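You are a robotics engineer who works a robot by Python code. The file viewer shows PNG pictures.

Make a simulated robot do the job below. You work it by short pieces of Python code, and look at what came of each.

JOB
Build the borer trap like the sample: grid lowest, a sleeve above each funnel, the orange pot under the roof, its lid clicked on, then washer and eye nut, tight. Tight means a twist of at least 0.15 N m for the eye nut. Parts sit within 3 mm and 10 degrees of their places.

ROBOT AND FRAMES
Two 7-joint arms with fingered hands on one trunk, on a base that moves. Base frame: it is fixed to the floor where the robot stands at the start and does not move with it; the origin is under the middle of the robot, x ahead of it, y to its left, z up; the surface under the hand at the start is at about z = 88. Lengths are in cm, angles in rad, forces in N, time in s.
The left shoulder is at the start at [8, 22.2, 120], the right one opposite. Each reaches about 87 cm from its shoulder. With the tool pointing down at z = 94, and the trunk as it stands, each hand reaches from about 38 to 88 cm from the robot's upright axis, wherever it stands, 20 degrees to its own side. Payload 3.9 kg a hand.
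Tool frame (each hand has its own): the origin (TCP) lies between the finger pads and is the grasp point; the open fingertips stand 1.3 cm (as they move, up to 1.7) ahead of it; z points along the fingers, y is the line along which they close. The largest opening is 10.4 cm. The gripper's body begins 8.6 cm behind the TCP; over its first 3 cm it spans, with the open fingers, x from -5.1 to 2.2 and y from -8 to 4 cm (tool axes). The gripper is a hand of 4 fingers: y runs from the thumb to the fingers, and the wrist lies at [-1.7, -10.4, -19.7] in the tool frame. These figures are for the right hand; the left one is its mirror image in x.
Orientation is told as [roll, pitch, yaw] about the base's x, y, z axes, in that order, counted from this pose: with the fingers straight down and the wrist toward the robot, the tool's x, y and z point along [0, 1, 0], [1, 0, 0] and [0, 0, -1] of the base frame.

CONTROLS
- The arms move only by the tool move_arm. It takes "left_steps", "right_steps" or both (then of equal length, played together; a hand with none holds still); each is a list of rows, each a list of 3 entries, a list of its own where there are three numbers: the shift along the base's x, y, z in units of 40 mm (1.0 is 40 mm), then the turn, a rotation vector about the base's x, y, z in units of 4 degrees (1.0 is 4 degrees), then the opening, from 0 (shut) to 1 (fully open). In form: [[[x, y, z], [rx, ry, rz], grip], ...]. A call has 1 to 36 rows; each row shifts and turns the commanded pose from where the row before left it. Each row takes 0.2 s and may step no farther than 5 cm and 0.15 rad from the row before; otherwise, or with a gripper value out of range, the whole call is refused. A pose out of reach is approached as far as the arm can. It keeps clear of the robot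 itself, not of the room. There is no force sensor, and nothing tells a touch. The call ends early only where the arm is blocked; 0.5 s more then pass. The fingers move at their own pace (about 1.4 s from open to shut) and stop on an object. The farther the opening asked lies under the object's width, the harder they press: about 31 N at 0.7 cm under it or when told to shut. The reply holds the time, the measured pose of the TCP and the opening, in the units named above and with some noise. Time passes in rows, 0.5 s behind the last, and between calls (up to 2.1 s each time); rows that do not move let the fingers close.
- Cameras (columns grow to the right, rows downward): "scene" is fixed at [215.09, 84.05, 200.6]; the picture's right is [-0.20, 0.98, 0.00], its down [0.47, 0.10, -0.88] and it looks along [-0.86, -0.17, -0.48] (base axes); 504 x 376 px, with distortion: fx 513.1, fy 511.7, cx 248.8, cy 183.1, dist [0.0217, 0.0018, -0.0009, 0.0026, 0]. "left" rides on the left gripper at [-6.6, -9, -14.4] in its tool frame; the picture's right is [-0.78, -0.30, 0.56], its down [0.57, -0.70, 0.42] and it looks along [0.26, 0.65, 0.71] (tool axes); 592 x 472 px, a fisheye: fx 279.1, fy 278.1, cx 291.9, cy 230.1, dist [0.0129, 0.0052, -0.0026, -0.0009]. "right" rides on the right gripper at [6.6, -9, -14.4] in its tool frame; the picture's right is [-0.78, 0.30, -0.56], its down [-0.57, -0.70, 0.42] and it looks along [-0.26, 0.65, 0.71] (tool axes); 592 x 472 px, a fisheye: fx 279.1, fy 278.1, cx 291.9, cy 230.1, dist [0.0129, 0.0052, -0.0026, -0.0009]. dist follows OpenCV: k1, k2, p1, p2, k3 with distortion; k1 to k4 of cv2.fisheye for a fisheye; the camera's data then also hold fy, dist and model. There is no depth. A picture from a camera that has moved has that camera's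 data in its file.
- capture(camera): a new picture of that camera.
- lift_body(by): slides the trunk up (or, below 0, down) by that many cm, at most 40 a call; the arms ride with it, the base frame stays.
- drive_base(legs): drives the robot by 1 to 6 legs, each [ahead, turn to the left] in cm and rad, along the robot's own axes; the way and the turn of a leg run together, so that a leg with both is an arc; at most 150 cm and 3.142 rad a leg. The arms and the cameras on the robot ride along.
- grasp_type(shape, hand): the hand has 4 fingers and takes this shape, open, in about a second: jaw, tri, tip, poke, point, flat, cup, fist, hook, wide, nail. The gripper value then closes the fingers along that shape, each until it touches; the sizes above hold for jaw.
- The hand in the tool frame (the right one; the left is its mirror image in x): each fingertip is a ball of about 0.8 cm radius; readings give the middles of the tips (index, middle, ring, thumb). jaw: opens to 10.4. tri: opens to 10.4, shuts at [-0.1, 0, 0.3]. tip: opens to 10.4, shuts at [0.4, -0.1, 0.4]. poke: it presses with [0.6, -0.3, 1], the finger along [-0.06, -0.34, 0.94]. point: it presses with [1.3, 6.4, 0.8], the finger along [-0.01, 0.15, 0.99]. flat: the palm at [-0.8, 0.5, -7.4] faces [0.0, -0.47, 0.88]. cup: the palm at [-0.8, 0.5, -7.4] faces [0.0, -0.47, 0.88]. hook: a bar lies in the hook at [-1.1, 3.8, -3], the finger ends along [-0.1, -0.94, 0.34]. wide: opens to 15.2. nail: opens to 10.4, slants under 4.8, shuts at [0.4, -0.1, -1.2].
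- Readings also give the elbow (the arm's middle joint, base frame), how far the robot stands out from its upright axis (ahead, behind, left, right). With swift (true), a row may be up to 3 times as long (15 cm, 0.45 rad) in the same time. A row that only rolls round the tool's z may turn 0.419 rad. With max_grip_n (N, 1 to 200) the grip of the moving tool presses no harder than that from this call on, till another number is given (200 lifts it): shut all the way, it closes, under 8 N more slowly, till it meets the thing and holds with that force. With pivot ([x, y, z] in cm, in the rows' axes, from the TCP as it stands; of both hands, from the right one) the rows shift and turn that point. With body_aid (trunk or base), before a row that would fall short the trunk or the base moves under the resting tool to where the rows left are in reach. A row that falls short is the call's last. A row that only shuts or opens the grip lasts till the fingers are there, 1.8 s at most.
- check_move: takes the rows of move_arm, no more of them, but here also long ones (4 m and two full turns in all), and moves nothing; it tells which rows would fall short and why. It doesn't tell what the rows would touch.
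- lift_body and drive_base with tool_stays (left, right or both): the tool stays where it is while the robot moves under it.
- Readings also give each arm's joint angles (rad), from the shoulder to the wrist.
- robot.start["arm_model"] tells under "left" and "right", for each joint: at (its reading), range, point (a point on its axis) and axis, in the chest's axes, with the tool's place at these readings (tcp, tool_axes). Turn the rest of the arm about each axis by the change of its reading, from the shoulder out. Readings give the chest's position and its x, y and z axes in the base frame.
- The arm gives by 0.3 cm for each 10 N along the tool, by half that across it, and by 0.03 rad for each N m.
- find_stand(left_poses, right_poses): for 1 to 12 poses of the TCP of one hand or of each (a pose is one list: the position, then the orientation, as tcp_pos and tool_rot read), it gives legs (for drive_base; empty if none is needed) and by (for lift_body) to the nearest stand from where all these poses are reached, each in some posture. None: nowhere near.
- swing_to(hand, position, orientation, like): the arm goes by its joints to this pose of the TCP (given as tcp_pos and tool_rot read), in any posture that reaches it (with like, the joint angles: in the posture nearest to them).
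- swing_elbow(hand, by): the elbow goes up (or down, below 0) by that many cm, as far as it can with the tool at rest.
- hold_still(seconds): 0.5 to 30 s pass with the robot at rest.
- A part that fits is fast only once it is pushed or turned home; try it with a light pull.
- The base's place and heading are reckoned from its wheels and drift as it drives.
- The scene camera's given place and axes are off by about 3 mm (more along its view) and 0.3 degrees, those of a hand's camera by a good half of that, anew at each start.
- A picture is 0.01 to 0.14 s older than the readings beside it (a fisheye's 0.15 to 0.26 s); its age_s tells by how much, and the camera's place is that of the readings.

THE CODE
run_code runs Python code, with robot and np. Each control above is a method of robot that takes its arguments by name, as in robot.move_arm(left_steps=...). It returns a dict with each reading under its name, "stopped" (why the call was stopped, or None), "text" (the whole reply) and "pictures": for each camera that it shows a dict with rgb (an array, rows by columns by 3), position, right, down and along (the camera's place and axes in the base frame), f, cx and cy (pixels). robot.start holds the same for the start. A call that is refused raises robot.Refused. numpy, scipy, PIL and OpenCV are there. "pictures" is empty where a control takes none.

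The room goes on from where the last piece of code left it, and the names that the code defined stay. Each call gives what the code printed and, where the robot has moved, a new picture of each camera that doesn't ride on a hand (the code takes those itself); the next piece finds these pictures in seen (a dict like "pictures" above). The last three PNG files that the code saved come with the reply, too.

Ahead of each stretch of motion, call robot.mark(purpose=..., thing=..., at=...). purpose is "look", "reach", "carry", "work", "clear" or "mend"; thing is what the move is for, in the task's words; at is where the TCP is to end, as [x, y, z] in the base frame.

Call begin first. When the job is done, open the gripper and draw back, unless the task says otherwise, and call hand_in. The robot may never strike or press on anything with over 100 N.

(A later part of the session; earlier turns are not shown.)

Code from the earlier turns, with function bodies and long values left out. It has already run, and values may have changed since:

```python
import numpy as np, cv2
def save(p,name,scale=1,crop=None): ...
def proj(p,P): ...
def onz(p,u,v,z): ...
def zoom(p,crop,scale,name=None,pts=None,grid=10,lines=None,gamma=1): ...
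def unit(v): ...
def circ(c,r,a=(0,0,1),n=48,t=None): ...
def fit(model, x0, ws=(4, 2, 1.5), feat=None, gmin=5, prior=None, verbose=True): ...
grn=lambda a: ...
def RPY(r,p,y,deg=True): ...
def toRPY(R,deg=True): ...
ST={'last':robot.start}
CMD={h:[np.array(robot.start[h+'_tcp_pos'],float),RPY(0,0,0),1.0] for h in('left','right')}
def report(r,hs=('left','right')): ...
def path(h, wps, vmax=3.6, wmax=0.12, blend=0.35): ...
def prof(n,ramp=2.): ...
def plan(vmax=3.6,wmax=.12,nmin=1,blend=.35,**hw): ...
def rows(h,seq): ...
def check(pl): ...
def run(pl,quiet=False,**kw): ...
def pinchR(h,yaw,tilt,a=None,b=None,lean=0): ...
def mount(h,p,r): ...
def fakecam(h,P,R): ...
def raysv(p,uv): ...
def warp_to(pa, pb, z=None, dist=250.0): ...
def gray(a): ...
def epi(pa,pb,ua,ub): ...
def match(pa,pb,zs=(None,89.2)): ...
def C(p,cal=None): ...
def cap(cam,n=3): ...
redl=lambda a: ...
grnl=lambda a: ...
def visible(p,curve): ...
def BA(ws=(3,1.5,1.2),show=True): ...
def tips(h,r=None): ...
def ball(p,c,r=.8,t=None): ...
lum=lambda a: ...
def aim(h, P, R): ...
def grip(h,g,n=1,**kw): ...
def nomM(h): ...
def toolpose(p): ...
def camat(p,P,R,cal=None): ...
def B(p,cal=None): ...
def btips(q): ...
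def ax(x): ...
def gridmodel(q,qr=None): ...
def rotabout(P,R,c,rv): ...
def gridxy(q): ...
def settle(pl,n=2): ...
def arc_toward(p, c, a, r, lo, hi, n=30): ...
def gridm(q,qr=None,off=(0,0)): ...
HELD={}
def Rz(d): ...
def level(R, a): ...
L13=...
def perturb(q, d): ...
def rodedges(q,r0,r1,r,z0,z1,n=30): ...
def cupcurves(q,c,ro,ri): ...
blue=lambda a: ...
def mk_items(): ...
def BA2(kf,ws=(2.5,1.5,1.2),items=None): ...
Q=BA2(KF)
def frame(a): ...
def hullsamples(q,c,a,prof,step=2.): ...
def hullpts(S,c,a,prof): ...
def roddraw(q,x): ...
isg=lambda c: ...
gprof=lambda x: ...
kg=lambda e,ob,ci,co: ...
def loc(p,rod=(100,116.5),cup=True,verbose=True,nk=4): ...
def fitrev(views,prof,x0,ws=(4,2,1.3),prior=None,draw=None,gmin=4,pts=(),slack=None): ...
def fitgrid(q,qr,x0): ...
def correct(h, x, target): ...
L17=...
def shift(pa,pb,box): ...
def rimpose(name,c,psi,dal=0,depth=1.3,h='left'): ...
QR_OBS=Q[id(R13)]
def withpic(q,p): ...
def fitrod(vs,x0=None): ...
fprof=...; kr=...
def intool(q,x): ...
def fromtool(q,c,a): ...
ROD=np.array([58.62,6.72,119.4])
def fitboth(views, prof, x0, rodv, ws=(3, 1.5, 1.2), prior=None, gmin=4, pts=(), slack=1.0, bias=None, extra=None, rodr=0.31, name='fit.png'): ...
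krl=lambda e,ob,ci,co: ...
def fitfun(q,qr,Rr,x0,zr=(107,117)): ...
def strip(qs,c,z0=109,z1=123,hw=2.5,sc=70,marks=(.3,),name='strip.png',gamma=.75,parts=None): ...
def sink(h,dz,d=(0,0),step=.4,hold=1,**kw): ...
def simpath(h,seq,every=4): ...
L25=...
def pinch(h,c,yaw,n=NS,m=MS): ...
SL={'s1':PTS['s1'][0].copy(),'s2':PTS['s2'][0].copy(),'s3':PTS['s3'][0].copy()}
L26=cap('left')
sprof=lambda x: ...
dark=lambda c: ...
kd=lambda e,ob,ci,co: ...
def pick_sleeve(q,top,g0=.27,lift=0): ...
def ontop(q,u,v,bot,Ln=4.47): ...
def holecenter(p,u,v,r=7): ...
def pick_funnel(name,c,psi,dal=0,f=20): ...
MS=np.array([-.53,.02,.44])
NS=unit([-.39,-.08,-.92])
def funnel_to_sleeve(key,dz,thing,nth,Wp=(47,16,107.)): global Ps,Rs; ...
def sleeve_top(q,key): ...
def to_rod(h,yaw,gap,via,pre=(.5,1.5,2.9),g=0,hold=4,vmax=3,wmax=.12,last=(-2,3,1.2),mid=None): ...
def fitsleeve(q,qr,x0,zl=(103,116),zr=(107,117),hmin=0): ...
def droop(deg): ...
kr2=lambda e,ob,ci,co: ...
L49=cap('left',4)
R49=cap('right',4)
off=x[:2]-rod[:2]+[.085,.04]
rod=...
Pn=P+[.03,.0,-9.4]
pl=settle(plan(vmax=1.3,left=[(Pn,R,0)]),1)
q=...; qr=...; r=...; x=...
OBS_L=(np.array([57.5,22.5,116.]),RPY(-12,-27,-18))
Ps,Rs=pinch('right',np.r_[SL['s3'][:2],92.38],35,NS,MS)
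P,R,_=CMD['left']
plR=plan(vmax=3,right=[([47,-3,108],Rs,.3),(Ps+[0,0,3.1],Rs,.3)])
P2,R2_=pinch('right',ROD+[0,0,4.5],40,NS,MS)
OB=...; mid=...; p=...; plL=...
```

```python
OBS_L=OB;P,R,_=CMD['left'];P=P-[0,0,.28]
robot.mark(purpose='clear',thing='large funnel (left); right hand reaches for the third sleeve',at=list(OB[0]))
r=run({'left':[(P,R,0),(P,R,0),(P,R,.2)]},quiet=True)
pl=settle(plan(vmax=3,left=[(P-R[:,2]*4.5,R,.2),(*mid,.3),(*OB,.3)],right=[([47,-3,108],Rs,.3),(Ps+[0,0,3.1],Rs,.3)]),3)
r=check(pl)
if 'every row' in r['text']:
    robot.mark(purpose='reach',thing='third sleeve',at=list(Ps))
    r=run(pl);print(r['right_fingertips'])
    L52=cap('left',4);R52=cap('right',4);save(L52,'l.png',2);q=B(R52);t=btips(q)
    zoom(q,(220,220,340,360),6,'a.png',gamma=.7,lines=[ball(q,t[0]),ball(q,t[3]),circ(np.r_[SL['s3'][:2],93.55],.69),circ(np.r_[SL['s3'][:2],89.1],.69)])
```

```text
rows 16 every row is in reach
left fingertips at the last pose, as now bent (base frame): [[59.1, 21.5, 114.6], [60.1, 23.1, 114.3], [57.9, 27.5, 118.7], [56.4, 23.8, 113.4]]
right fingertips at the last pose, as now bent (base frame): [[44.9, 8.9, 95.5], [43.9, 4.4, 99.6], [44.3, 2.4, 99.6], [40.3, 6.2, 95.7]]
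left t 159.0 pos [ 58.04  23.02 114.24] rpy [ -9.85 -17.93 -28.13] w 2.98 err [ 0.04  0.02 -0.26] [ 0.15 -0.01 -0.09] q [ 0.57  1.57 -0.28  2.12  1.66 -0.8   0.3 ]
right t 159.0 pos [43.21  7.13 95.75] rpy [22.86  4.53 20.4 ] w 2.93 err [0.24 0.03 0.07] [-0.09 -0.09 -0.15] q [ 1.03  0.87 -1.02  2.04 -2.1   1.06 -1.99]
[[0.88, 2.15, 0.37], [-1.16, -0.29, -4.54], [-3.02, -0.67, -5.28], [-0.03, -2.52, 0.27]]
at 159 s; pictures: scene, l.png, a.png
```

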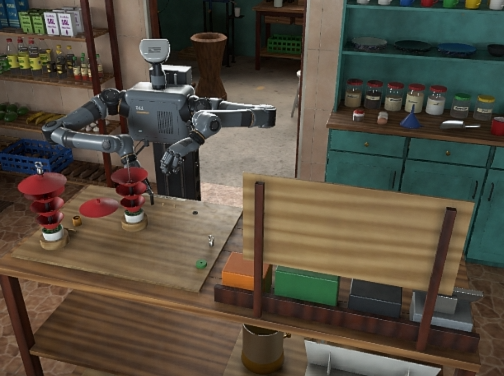

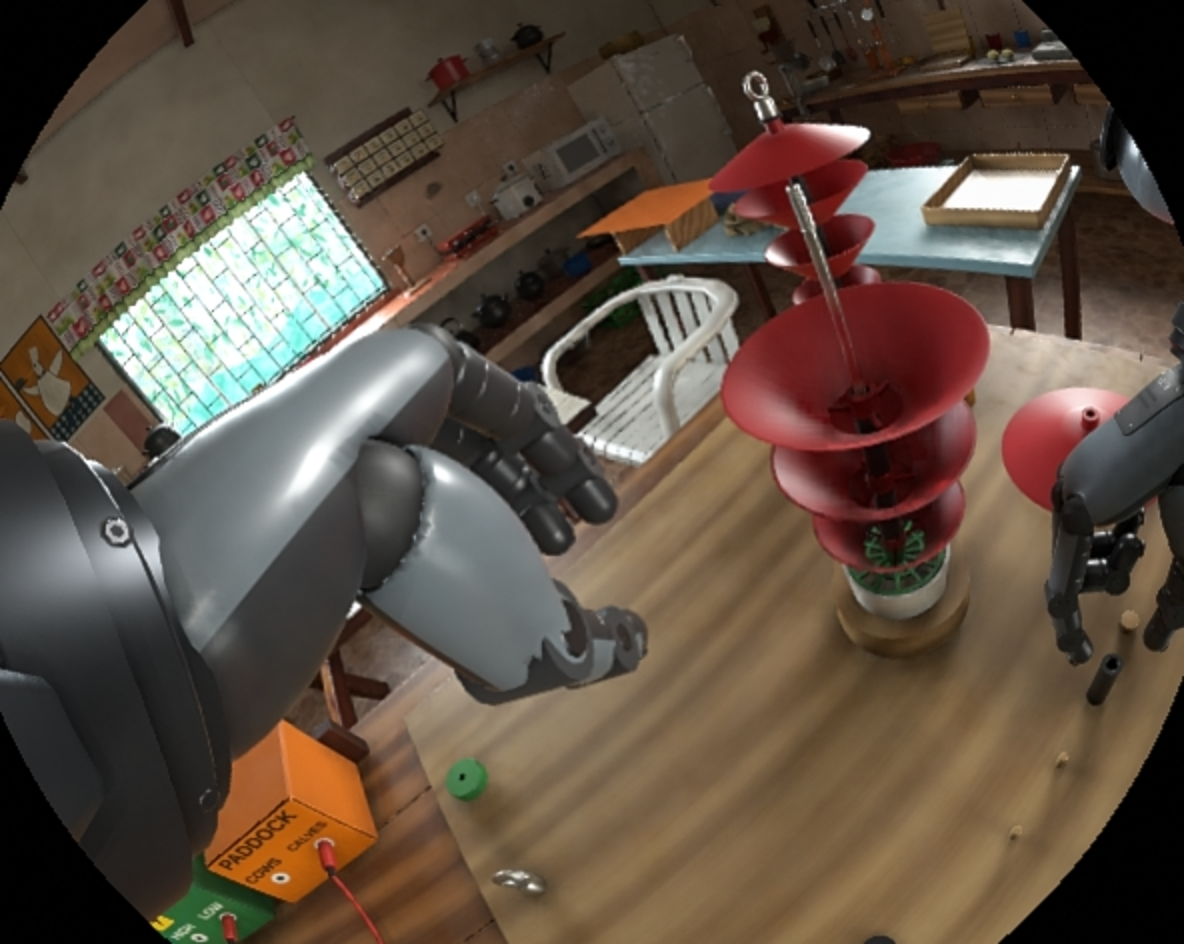

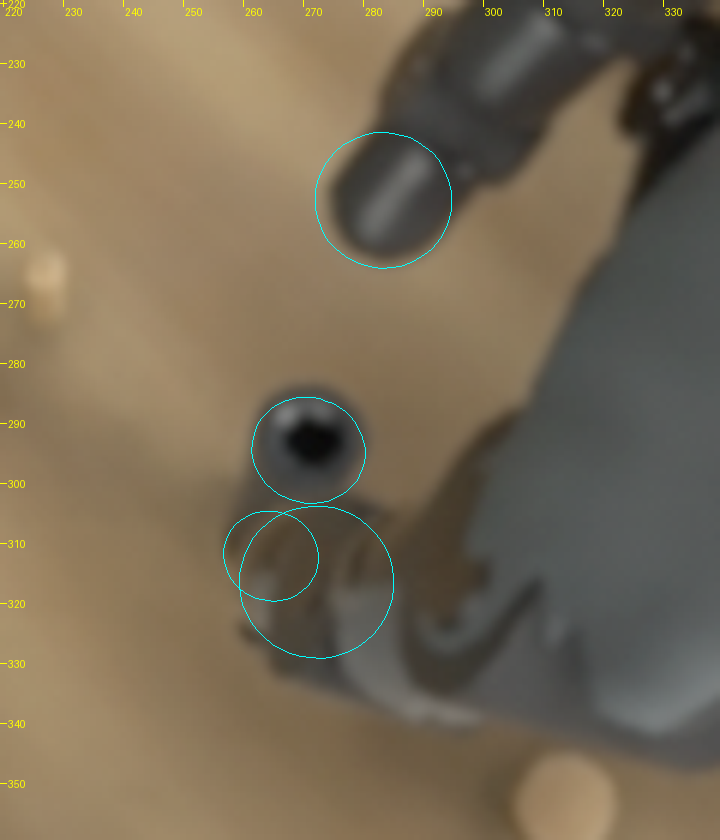

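```python
STATIC={'roof':redl,'sroof':redl}
QL_OBS=loc(L52,rod=None,cup=False)
MSR=MS*[-1,1,1]
x1=fit(lambda x:[(q,arc_toward(q,np.r_[x[:2],93.55],(0,0,1),x[2],75,285))],np.r_[onz(q,271,292.8,93.55)[:2],.7],(2,1.5));print(x1,q['P']+q['R']@MSR)
P,R,_=CMD['right'];d=np.r_[x1[:2],92.38]-(q['P']+q['R']@MSR);print('shift',d);g0=.27
P1=P+d;seq=[(P+d*[1,1,.2],R,g0),(P+d*[1,1,.55],R,g0),(P+d*[1,1,.85],R,g0),(P1,R,g0),(P1,R,g0),(P1,R,0),(P1,R,0),(P1,R,0),(P1,R,0)]
r=run({'right':seq},max_grip_n=8);print(r['right_fingertips'])
R53=cap('right');L53=cap('left');q=B(R53);ql=withpic(QL_OBS,L53)
bot=np.r_[x1[:2],89.08];u,v=proj(q,bot+[0,0,4.47]);u,v=holecenter(q,u,v);u,v=holecenter(q,u,v);top=ontop(q,u-.3,v,bot);a=unit(top-bot);print(u,v,top,np.degrees(a[:2]))
HELD['right']=(q['R'].T@(bot-q['P']),q['R'].T@a);print(HELD['right'])
zoom(q,(240,240,320,340),8,'a.png',gamma=.6,lines=[circ(top,.69,a),circ(bot,.69,a)])
zoom(ql,(520,290,592,370),9,'b.png',gamma=.6,lines=[circ(top,.69,a),circ(bot,.69,a)])
```

```text
loc left [ 0.04  0.05  0.13 -0.03  0.15  0.03] sd [0.02 0.03 0.02 0.03 0.02 0.01] [(36, 0.2), (43, 0.33), (135, 0.18), (19, 0.57), (34, 0.54), (44, 0.17)]
   n 30 med res 0.09
[42.9   7.83  0.68] [43.06  7.79 95.57]
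shift [-0.16  0.05 -3.19]
right t 162.2 pos [42.86  7.14 92.61] rpy [22.86  4.53 20.4 ] w 0.8 err [ 0.04 -0.01  0.12] [-0.09 -0.09 -0.15] q [ 0.99  0.85 -1.07  2.02 -2.17  1.02 -1.98]
[[0.88, 1.14, 0.45], [-1.08, -0.3, -5.42], [-3.04, -0.58, -6.2], [0.0, -1.27, 0.28]]
281.74482421875 275.2859375 [42.67  7.61 93.54] [-2.93 -2.88]
(array([-0.78,  0.46,  3.45]), array([ 0.36, -0.14, -0.92]))
at 162 s; pictures: scene, a.png, b.png
```

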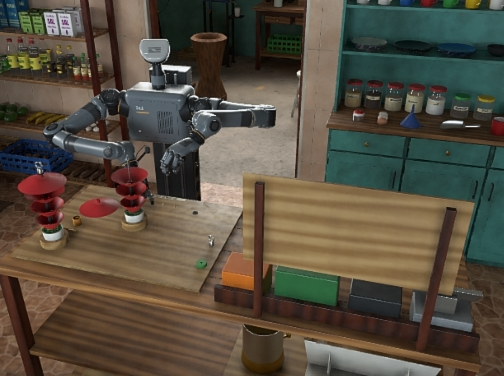

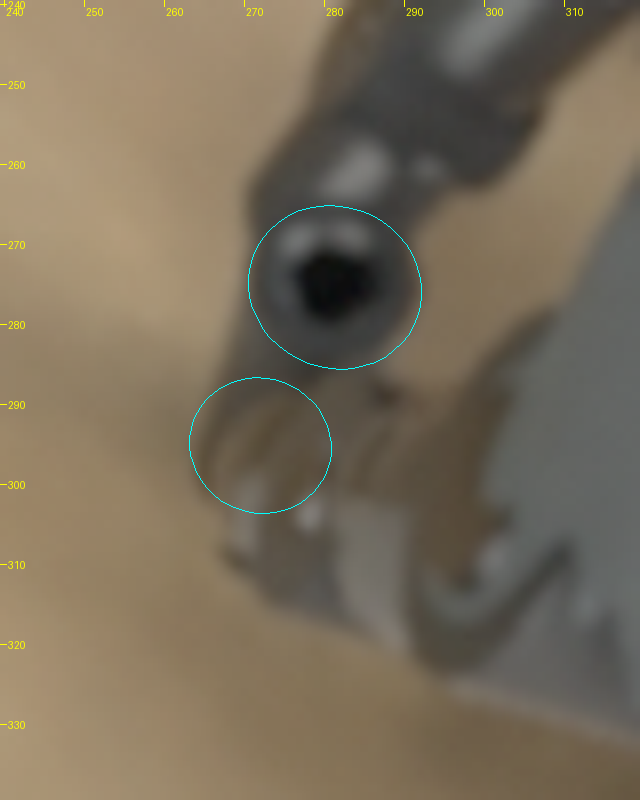

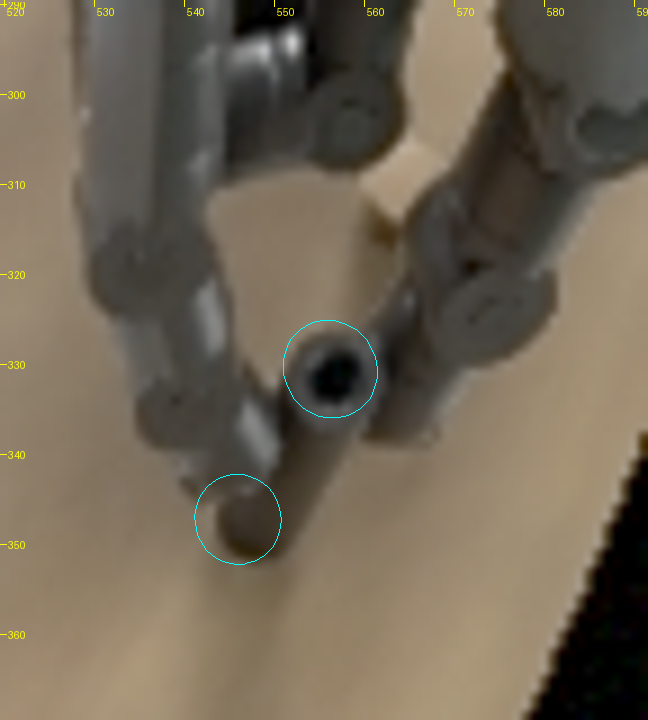

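```python
HELD['right']=(np.array([-.76,.25,3.45]),unit([.37,-.09,-.92]))
ROD[:2]=[58.63,6.7]
robot.mark(purpose='carry',thing='third sleeve',at=[59,6.2,124.3])
r=to_rod('right',5,1.4,[49,2],mid=[(np.array([45,4,106.]),CMD['right'][1],0)],last=(-2.5,-2,1.2))
if r:
    print(r['right_fingertips'])
    L54=cap('left',4);R54=cap('right',4);q=B(R54);ql=withpic(QL_OBS,L54)
    print([shift(L52,L54,bx).round(2).tolist() for bx in((420,300,480,335),(50,90,180,170),(280,150,360,220))])
    x0=fromtool(q,*HELD['right']);ls=[circ(x0[:3],.69,ax(x0)),circ(x0[:3]+4.47*ax(x0),.69,ax(x0))]
    zoom(q,(220,240,320,380),6,'a.png',gamma=.6,lines=ls+[[ROD,ROD-[0,0,11]]]);zoom(ql,(340,10,450,190),5,'b.png',gamma=.7,lines=ls)
    strip([q,ql],ROD,z0=112,z1=126,marks=(.3,.69))
```

```text
[ 58.94   6.2  124.29] [21.91  5.19 25.32]
rows 23 every row is in reach
right fingertips at the last pose, as now bent (base frame): [[59.6, 7.5, 124.1], [60.3, 3.5, 128.9], [60.9, 1.5, 129.0], [57.7, 5.7, 124.2]]
right t 167.2 pos [ 58.9    6.   124.43] rpy [21.72  5.04 25.44] w 0.71 err [-0.04 -0.2   0.14] [-0.11 -0.21  0.14] q [ 1.59  0.7  -0.82  1.18 -1.55  1.41 -2.61]
[[0.81, 1.07, 0.49], [-1.08, -0.3, -5.42], [-3.04, -0.58, -6.2], [0.0, -1.41, 0.22]]
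[[0.14, 0.23], [-0.13, 0.06], [-0.07, 0.14]]
at 167 s; pictures: scene, a.png, b.png, strip.png
```

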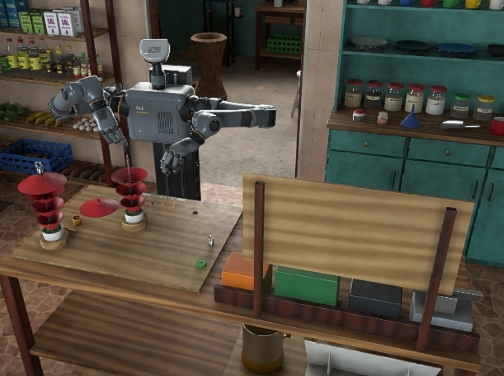

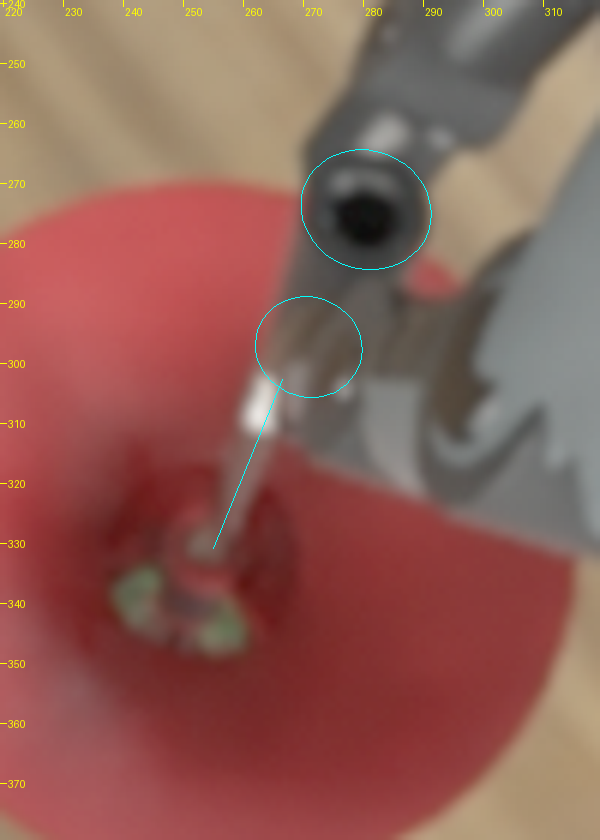

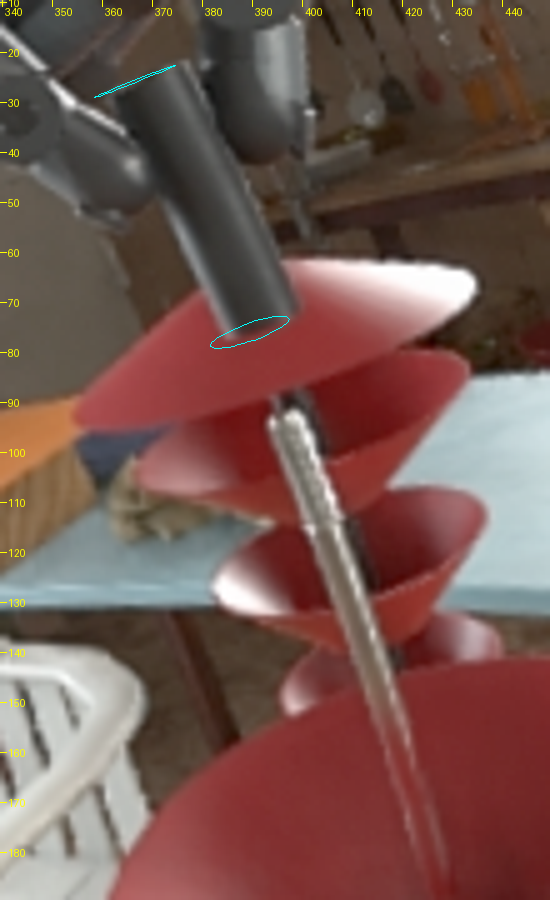

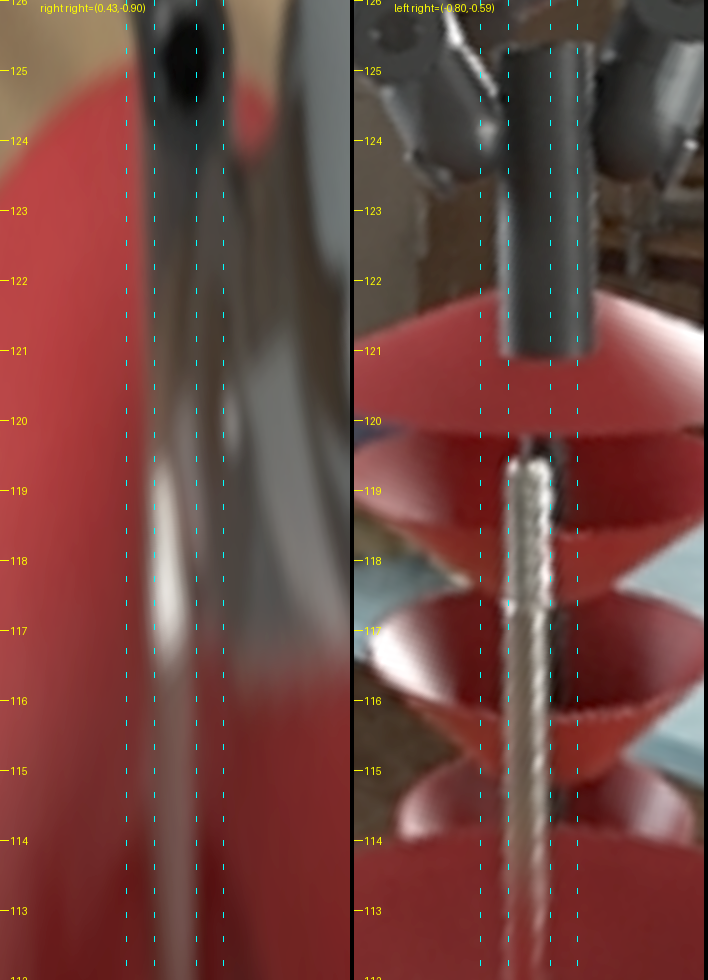

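```python
def fitsleeveR(q,ql,x0):
    u,v=proj(q,x0[:3]+4.47*ax(x0));u,v=holecenter(q,u,v);u,v=holecenter(q,u,v);v-=.6;print('hole',round(u,1),round(v,1))
    def kown(e,ob,ci,co):
        c0=proj(q,x0[:3]+2*ax(x0));return (e[:,0]<c0[0]-3)&(ob[:,2]<3.9)&(ob[:,2]>.02)&(co[:,0]>co[:,2]*1.3)
    kobs=lambda e,ob,ci,co:(ob[:,2]<2.4)
    return fitboth([(q,0,redl,kown),(ql,0,None,kobs)],lambda x:[[(.69,0),(.69,4.47)]],x0[:5],[(q,111,116),(ql,114,119.2)],pts=[(q,4.42,u,v,.5)],gmin=3,rodr=.31,bias=[.3,.3],slack=.8,ws=(2.5,1.5,1.2))
xe=np.r_[ROD+[-.04,-.39,1.55],-.011,.02]
x,rod=fitsleeveR(q,ql,xe)
xe[:2]=ROD[:2]+(xe[:2]-ROD[:2]+x[:2]-rod[:2])/2;xe[3:5]=(xe[3:5]+x[3:5])/2
P,R=correct('right',xe,ROD+[0,0,.55])
r=run(settle(plan(vmax=.5,right=[(P,R,0)]),3))
L55=cap('left',4);R55=cap('right',4);q=B(R55);ql=withpic(QL_OBS,L55)
x,rod=fitsleeveR(q,ql,np.r_[ROD+[0,0,.55],0,0]);strip([q,ql],ROD,z0=112,z1=126,marks=(.3,.69))
```

```text
hole 280.6 275.8
part [58.595, 6.403, 121.005, -0.015, 0.02] px [ 0.53 -0.66  0.56 -0.12] bias [0.04 0.21] rod [58.694, 6.767, -0.007, -0.0, -0.048, -0.005] [(10, 0.05), (35, 0.11), (27, 0.32), (29, 0.04), (30, 0.1), (30, 0.25)]
OFFSET [-0.1  -0.36  1.61] sd [0.03 0.03] tilt deg [-0.85  1.12]
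right t 168.9 pos [ 59.21   6.57 123.26] rpy [23.03  5.21 25.67] w 0.71 err [ 0.16  0.06 -0.02] [-0.13 -0.24  0.25] q [ 1.57  0.69 -0.82  1.18 -1.55  1.39 -2.61]
hole 280.5 275.9
part [58.679, 6.818, 119.944, 0.02, 0.019] px [ 0.47 -0.66  0.64  0.02] bias [0.03 0.14] rod [58.762, 6.659, -0.006, -0.002, 0.01, -0.005] [(11, 0.07), (25, 0.14), (29, 0.36), (28, 0.14), (30, 0.05), (30, 0.25)]
OFFSET [-0.08  0.16  0.54] sd [0.03 0.03] tilt deg [1.12 1.08]
at 169 s; pictures: scene, fit.png, strip.png
```

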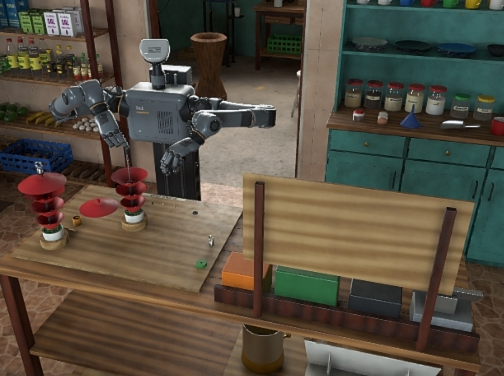

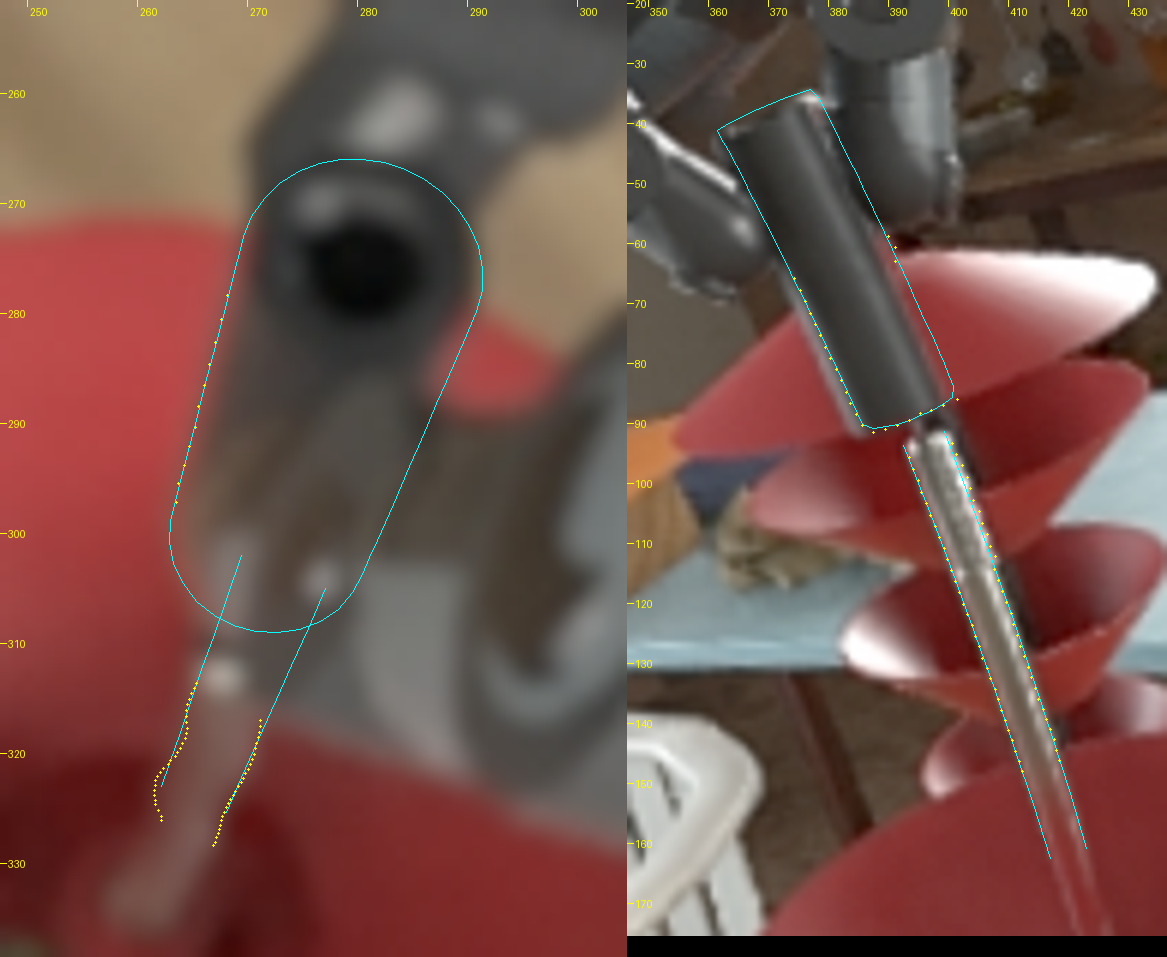

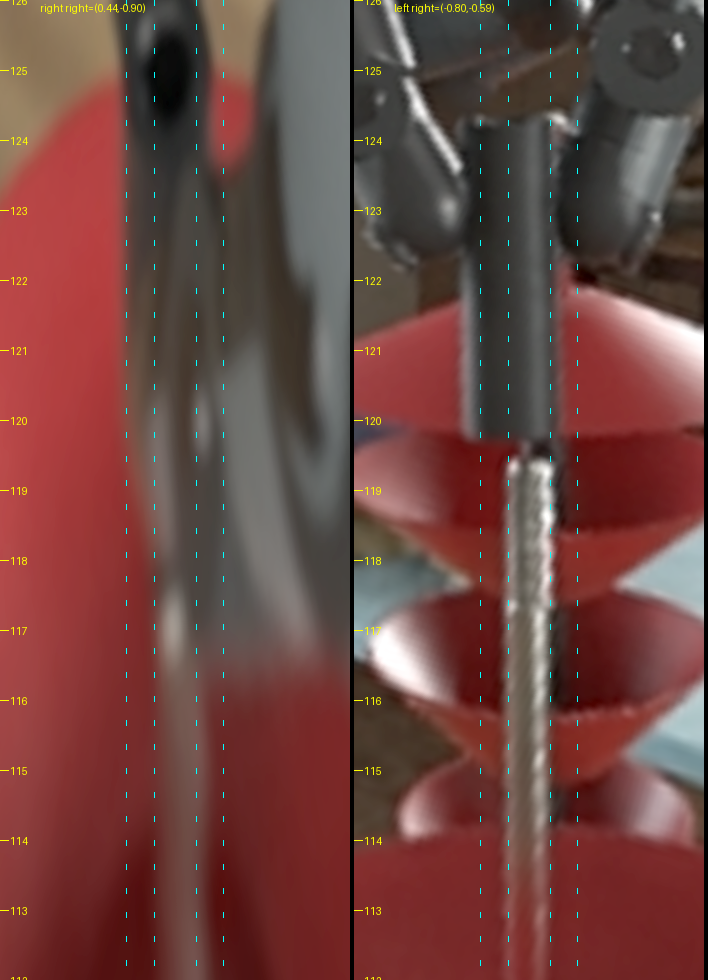

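```python
P,R,_=CMD['right'];r=run({'right':[(P+[-.18,-.19,0],R,0)]*4})
L56=cap('left',4);R56=cap('right',4);q=B(R56);ql=withpic(QL_OBS,L56)
strip([q,ql],ROD,z0=112,z1=126,marks=(.3,.69))
```

```text
right t 169.8 pos [ 58.82   6.25 123.35] rpy [23.03  5.21 25.67] w 0.71 err [-0.05 -0.07  0.07] [-0.13 -0.24  0.25] q [ 1.56  0.7  -0.82  1.19 -1.55  1.39 -2.6 ]
at 170 s; pictures: scene, strip.png
```

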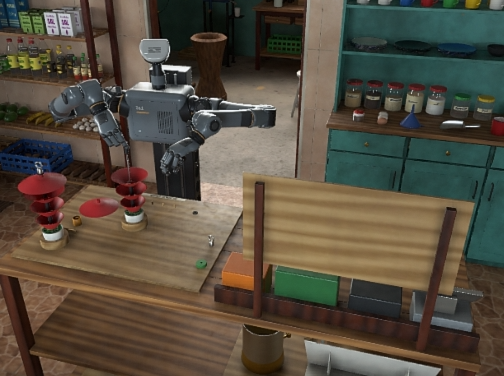

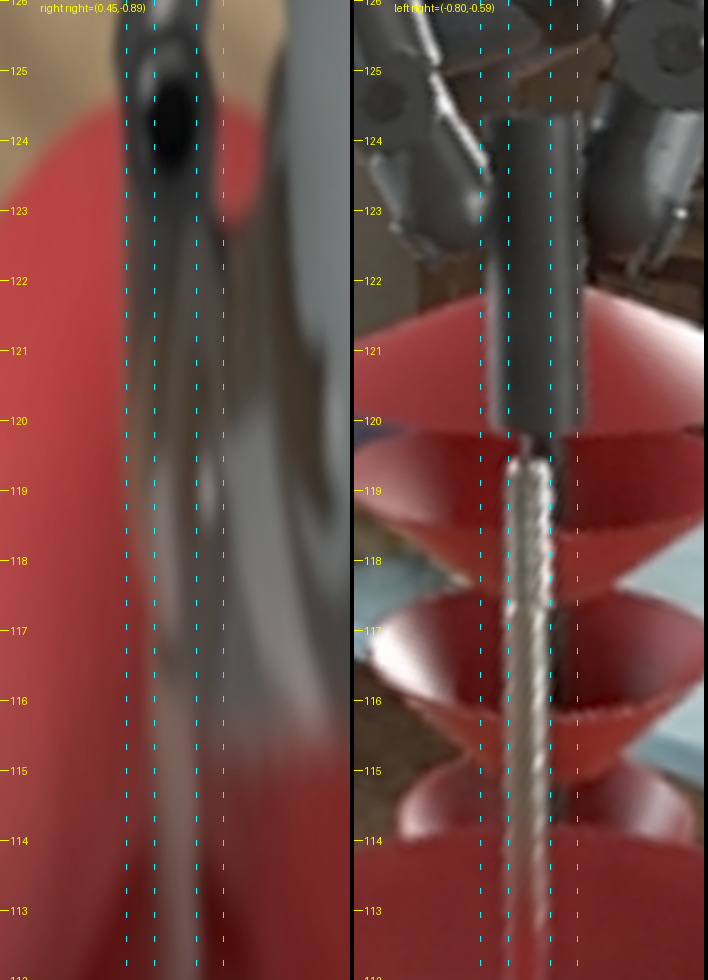

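```python
r=sink('right',3.8,(.03,.05),step=.35)
L57=cap('left',3);R57=cap('right',3);q=B(R57);ql=withpic(QL_OBS,L57);print(r['right_fingertips'])
strip([q,ql],ROD,z0=112,z1=126,marks=(.3,.69))
```

```text
right t 172.3 pos [ 58.97   6.33 119.57] rpy [23.03  5.27 25.67] w 0.71 err [ 0.07 -0.04  0.09] [-0.16 -0.18  0.25] q [ 1.49  0.71 -0.84  1.26 -1.57  1.33 -2.59]
[[0.81, 1.07, 0.49], [-1.08, -0.3, -5.42], [-3.04, -0.58, -6.2], [0.0, -1.41, 0.22]]
at 172 s; pictures: scene, strip.png
```

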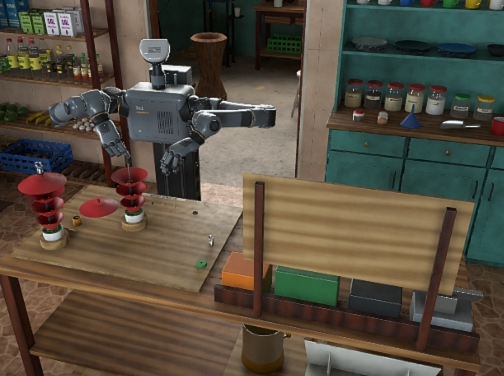

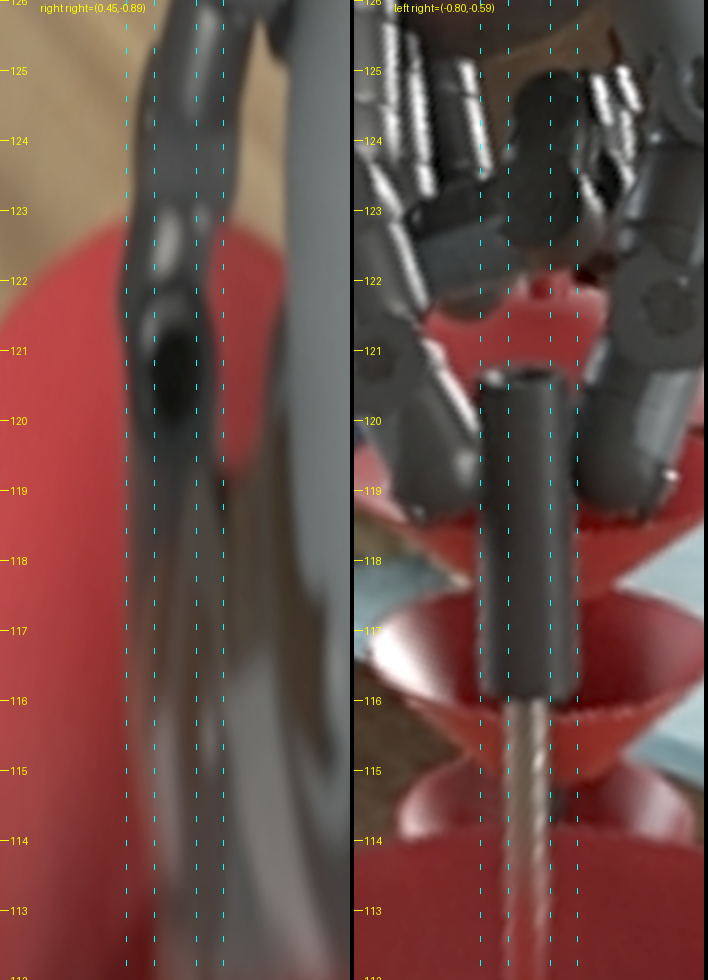

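```python
P,R,_=CMD['right'];Pn=P-[0,0,7.2]
robot.mark(purpose='carry',thing='third sleeve',at=list(Pn))
r=run(settle(plan(vmax=1.3,right=[(Pn,R,0)]),1))
L58=cap('left',3);ql=withpic(QL_OBS,L58);strip([ql],ROD,z0=106,z1=120,marks=(.3,.69),hw=4)
q17=loc(L17,rod=None,cup=False);q13=Q[id(L13)];q26=loc(L26,rod=None,cup=False);q25=loc(L25,rod=None,cup=False);qR=QR_OBS
org=lambda a:(a[...,0]+.3*a[...,1]-1.6*a[...,2])
ko=lambda e,ob,ci,co:(ci[:,0]>ci[:,2]*1.8)
xp=fitrev([(v,0,org,ko) for v in(q17,q13,q26,qR)],lambda x:[[(x[5],0),(x[5],x[6])]],[63.15,-15.35,89.1,0,0,1.55,3.1],(3,2,1.5),prior=lambda x:[x[3]/.002,x[4]/.002,(x[2]-89.1)/.05],draw=True,slack=[.7]*4)
for a_,b_ in(((362.5,117.5),(250,369)),((376,139),(259,355.5)),((419,109),(316.5,391.5)),((412,91.5),(308,404))):
    pass
zoom(q17,(350,80,460,170),9,'a.png',gamma=.7)
```

```text
right t 174.5 pos [ 58.76   6.41 112.36] rpy [23.03  5.21 25.67] w 0.61 err [-0.14  0.04  0.08] [-0.13 -0.24  0.25] q [ 1.36  0.73 -0.88  1.36 -1.62  1.22 -2.58]
loc left [-0.05  0.08  0.03 -0.    0.01  0.02] sd [0.02 0.02 0.02 0.02 0.01 0.02] [(59, 0.1), (71, 0.25), (29, 0.24), (31, 0.26), (29, 0.22)]
loc left [ 0.    0.07 -0.05  0.   -0.02  0.06] sd [0.01 0.01 0.02 0.03 0.01 0.01] [(58, 0.08), (86, 0.18), (36, 0.24), (19, 0.15), (166, 0.09)]
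loc left [-0.03  0.09  0.03 -0.07  0.03 -0.04] sd [0.02 0.03 0.04 0.05 0.04 0.04] [(55, 0.11), (39, 0.19), (19, 0.19)]
fit [63.205, -15.531, 89.088, 0.0, -0.0, 1.616, 2.764] px [-0.03  0.62  0.06  0.15 -0.    0.01  0.25 -0.51] sd [0.062, 0.069, 0.047, 0.002, 0.002, 0.011, 0.032] [(45, 0.17), (31, 0.37), (34, 0.16), (43, 0.35)]
at 175 s; pictures: scene, strip.png, a.png
```

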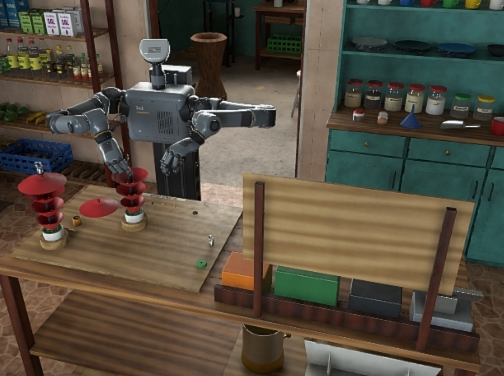

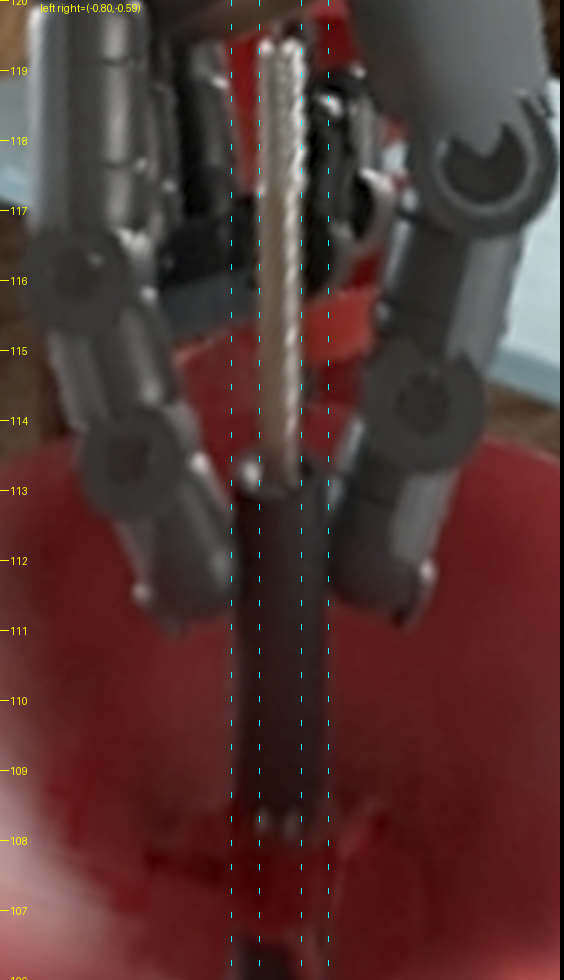

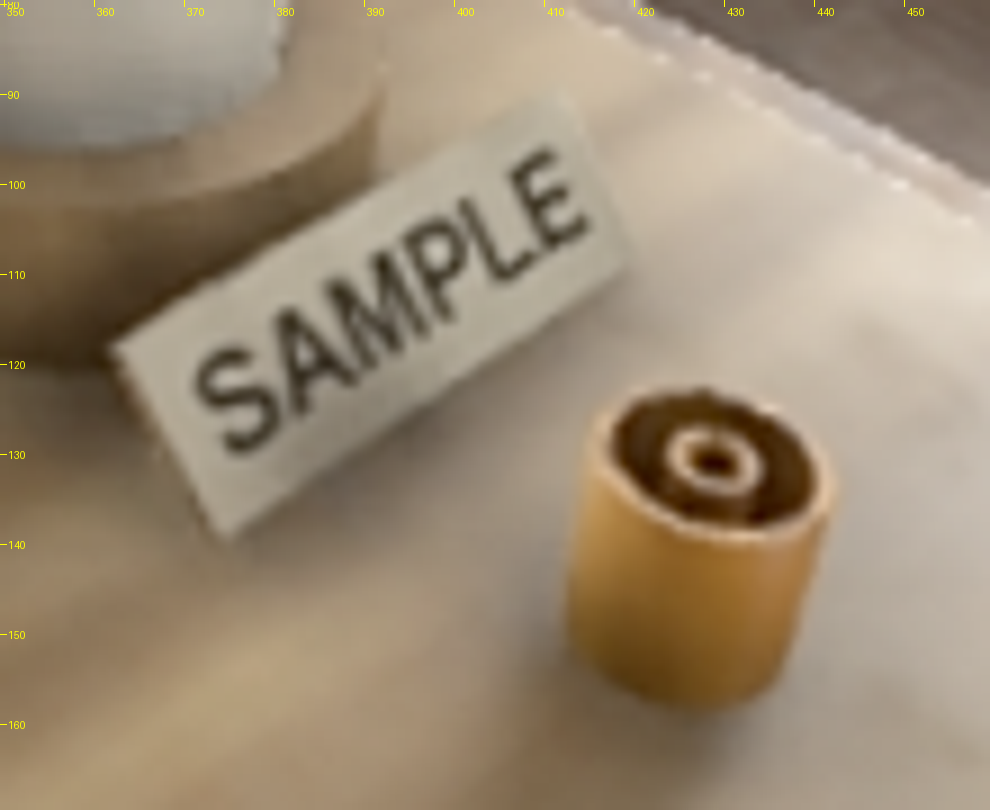

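```python
import inspect
S=cap('scene');Lp=cap('left');Rp=cap('right')
save(S,'s.png') if False else None
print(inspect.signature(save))
zoom(S,(100,120,420,376),4,'s.png')
zoom(Lp,(0,0,592,472),2,'l.png',grid=50)
zoom(Rp,(0,0,592,472),2,'r.png',grid=50)
print(ST['last']['text'])
```

```text
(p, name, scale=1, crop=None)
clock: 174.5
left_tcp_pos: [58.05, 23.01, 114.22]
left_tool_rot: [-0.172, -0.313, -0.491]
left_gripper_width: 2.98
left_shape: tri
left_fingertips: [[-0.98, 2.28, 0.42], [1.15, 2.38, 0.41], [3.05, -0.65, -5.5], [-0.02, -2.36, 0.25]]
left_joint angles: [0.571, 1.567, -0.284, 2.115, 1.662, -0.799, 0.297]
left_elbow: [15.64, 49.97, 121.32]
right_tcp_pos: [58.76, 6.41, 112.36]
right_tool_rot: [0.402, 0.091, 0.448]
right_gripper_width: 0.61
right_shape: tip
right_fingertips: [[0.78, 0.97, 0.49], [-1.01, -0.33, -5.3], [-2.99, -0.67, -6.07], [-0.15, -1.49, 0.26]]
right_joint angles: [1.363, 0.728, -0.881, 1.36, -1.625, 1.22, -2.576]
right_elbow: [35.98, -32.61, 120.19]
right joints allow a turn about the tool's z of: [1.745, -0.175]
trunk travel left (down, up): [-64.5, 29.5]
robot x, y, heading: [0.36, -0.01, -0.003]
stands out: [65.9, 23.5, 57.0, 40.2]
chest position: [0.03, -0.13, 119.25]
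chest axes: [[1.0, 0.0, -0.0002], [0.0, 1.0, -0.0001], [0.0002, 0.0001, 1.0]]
at 175 s; pictures: s.png, l.png, r.png
```

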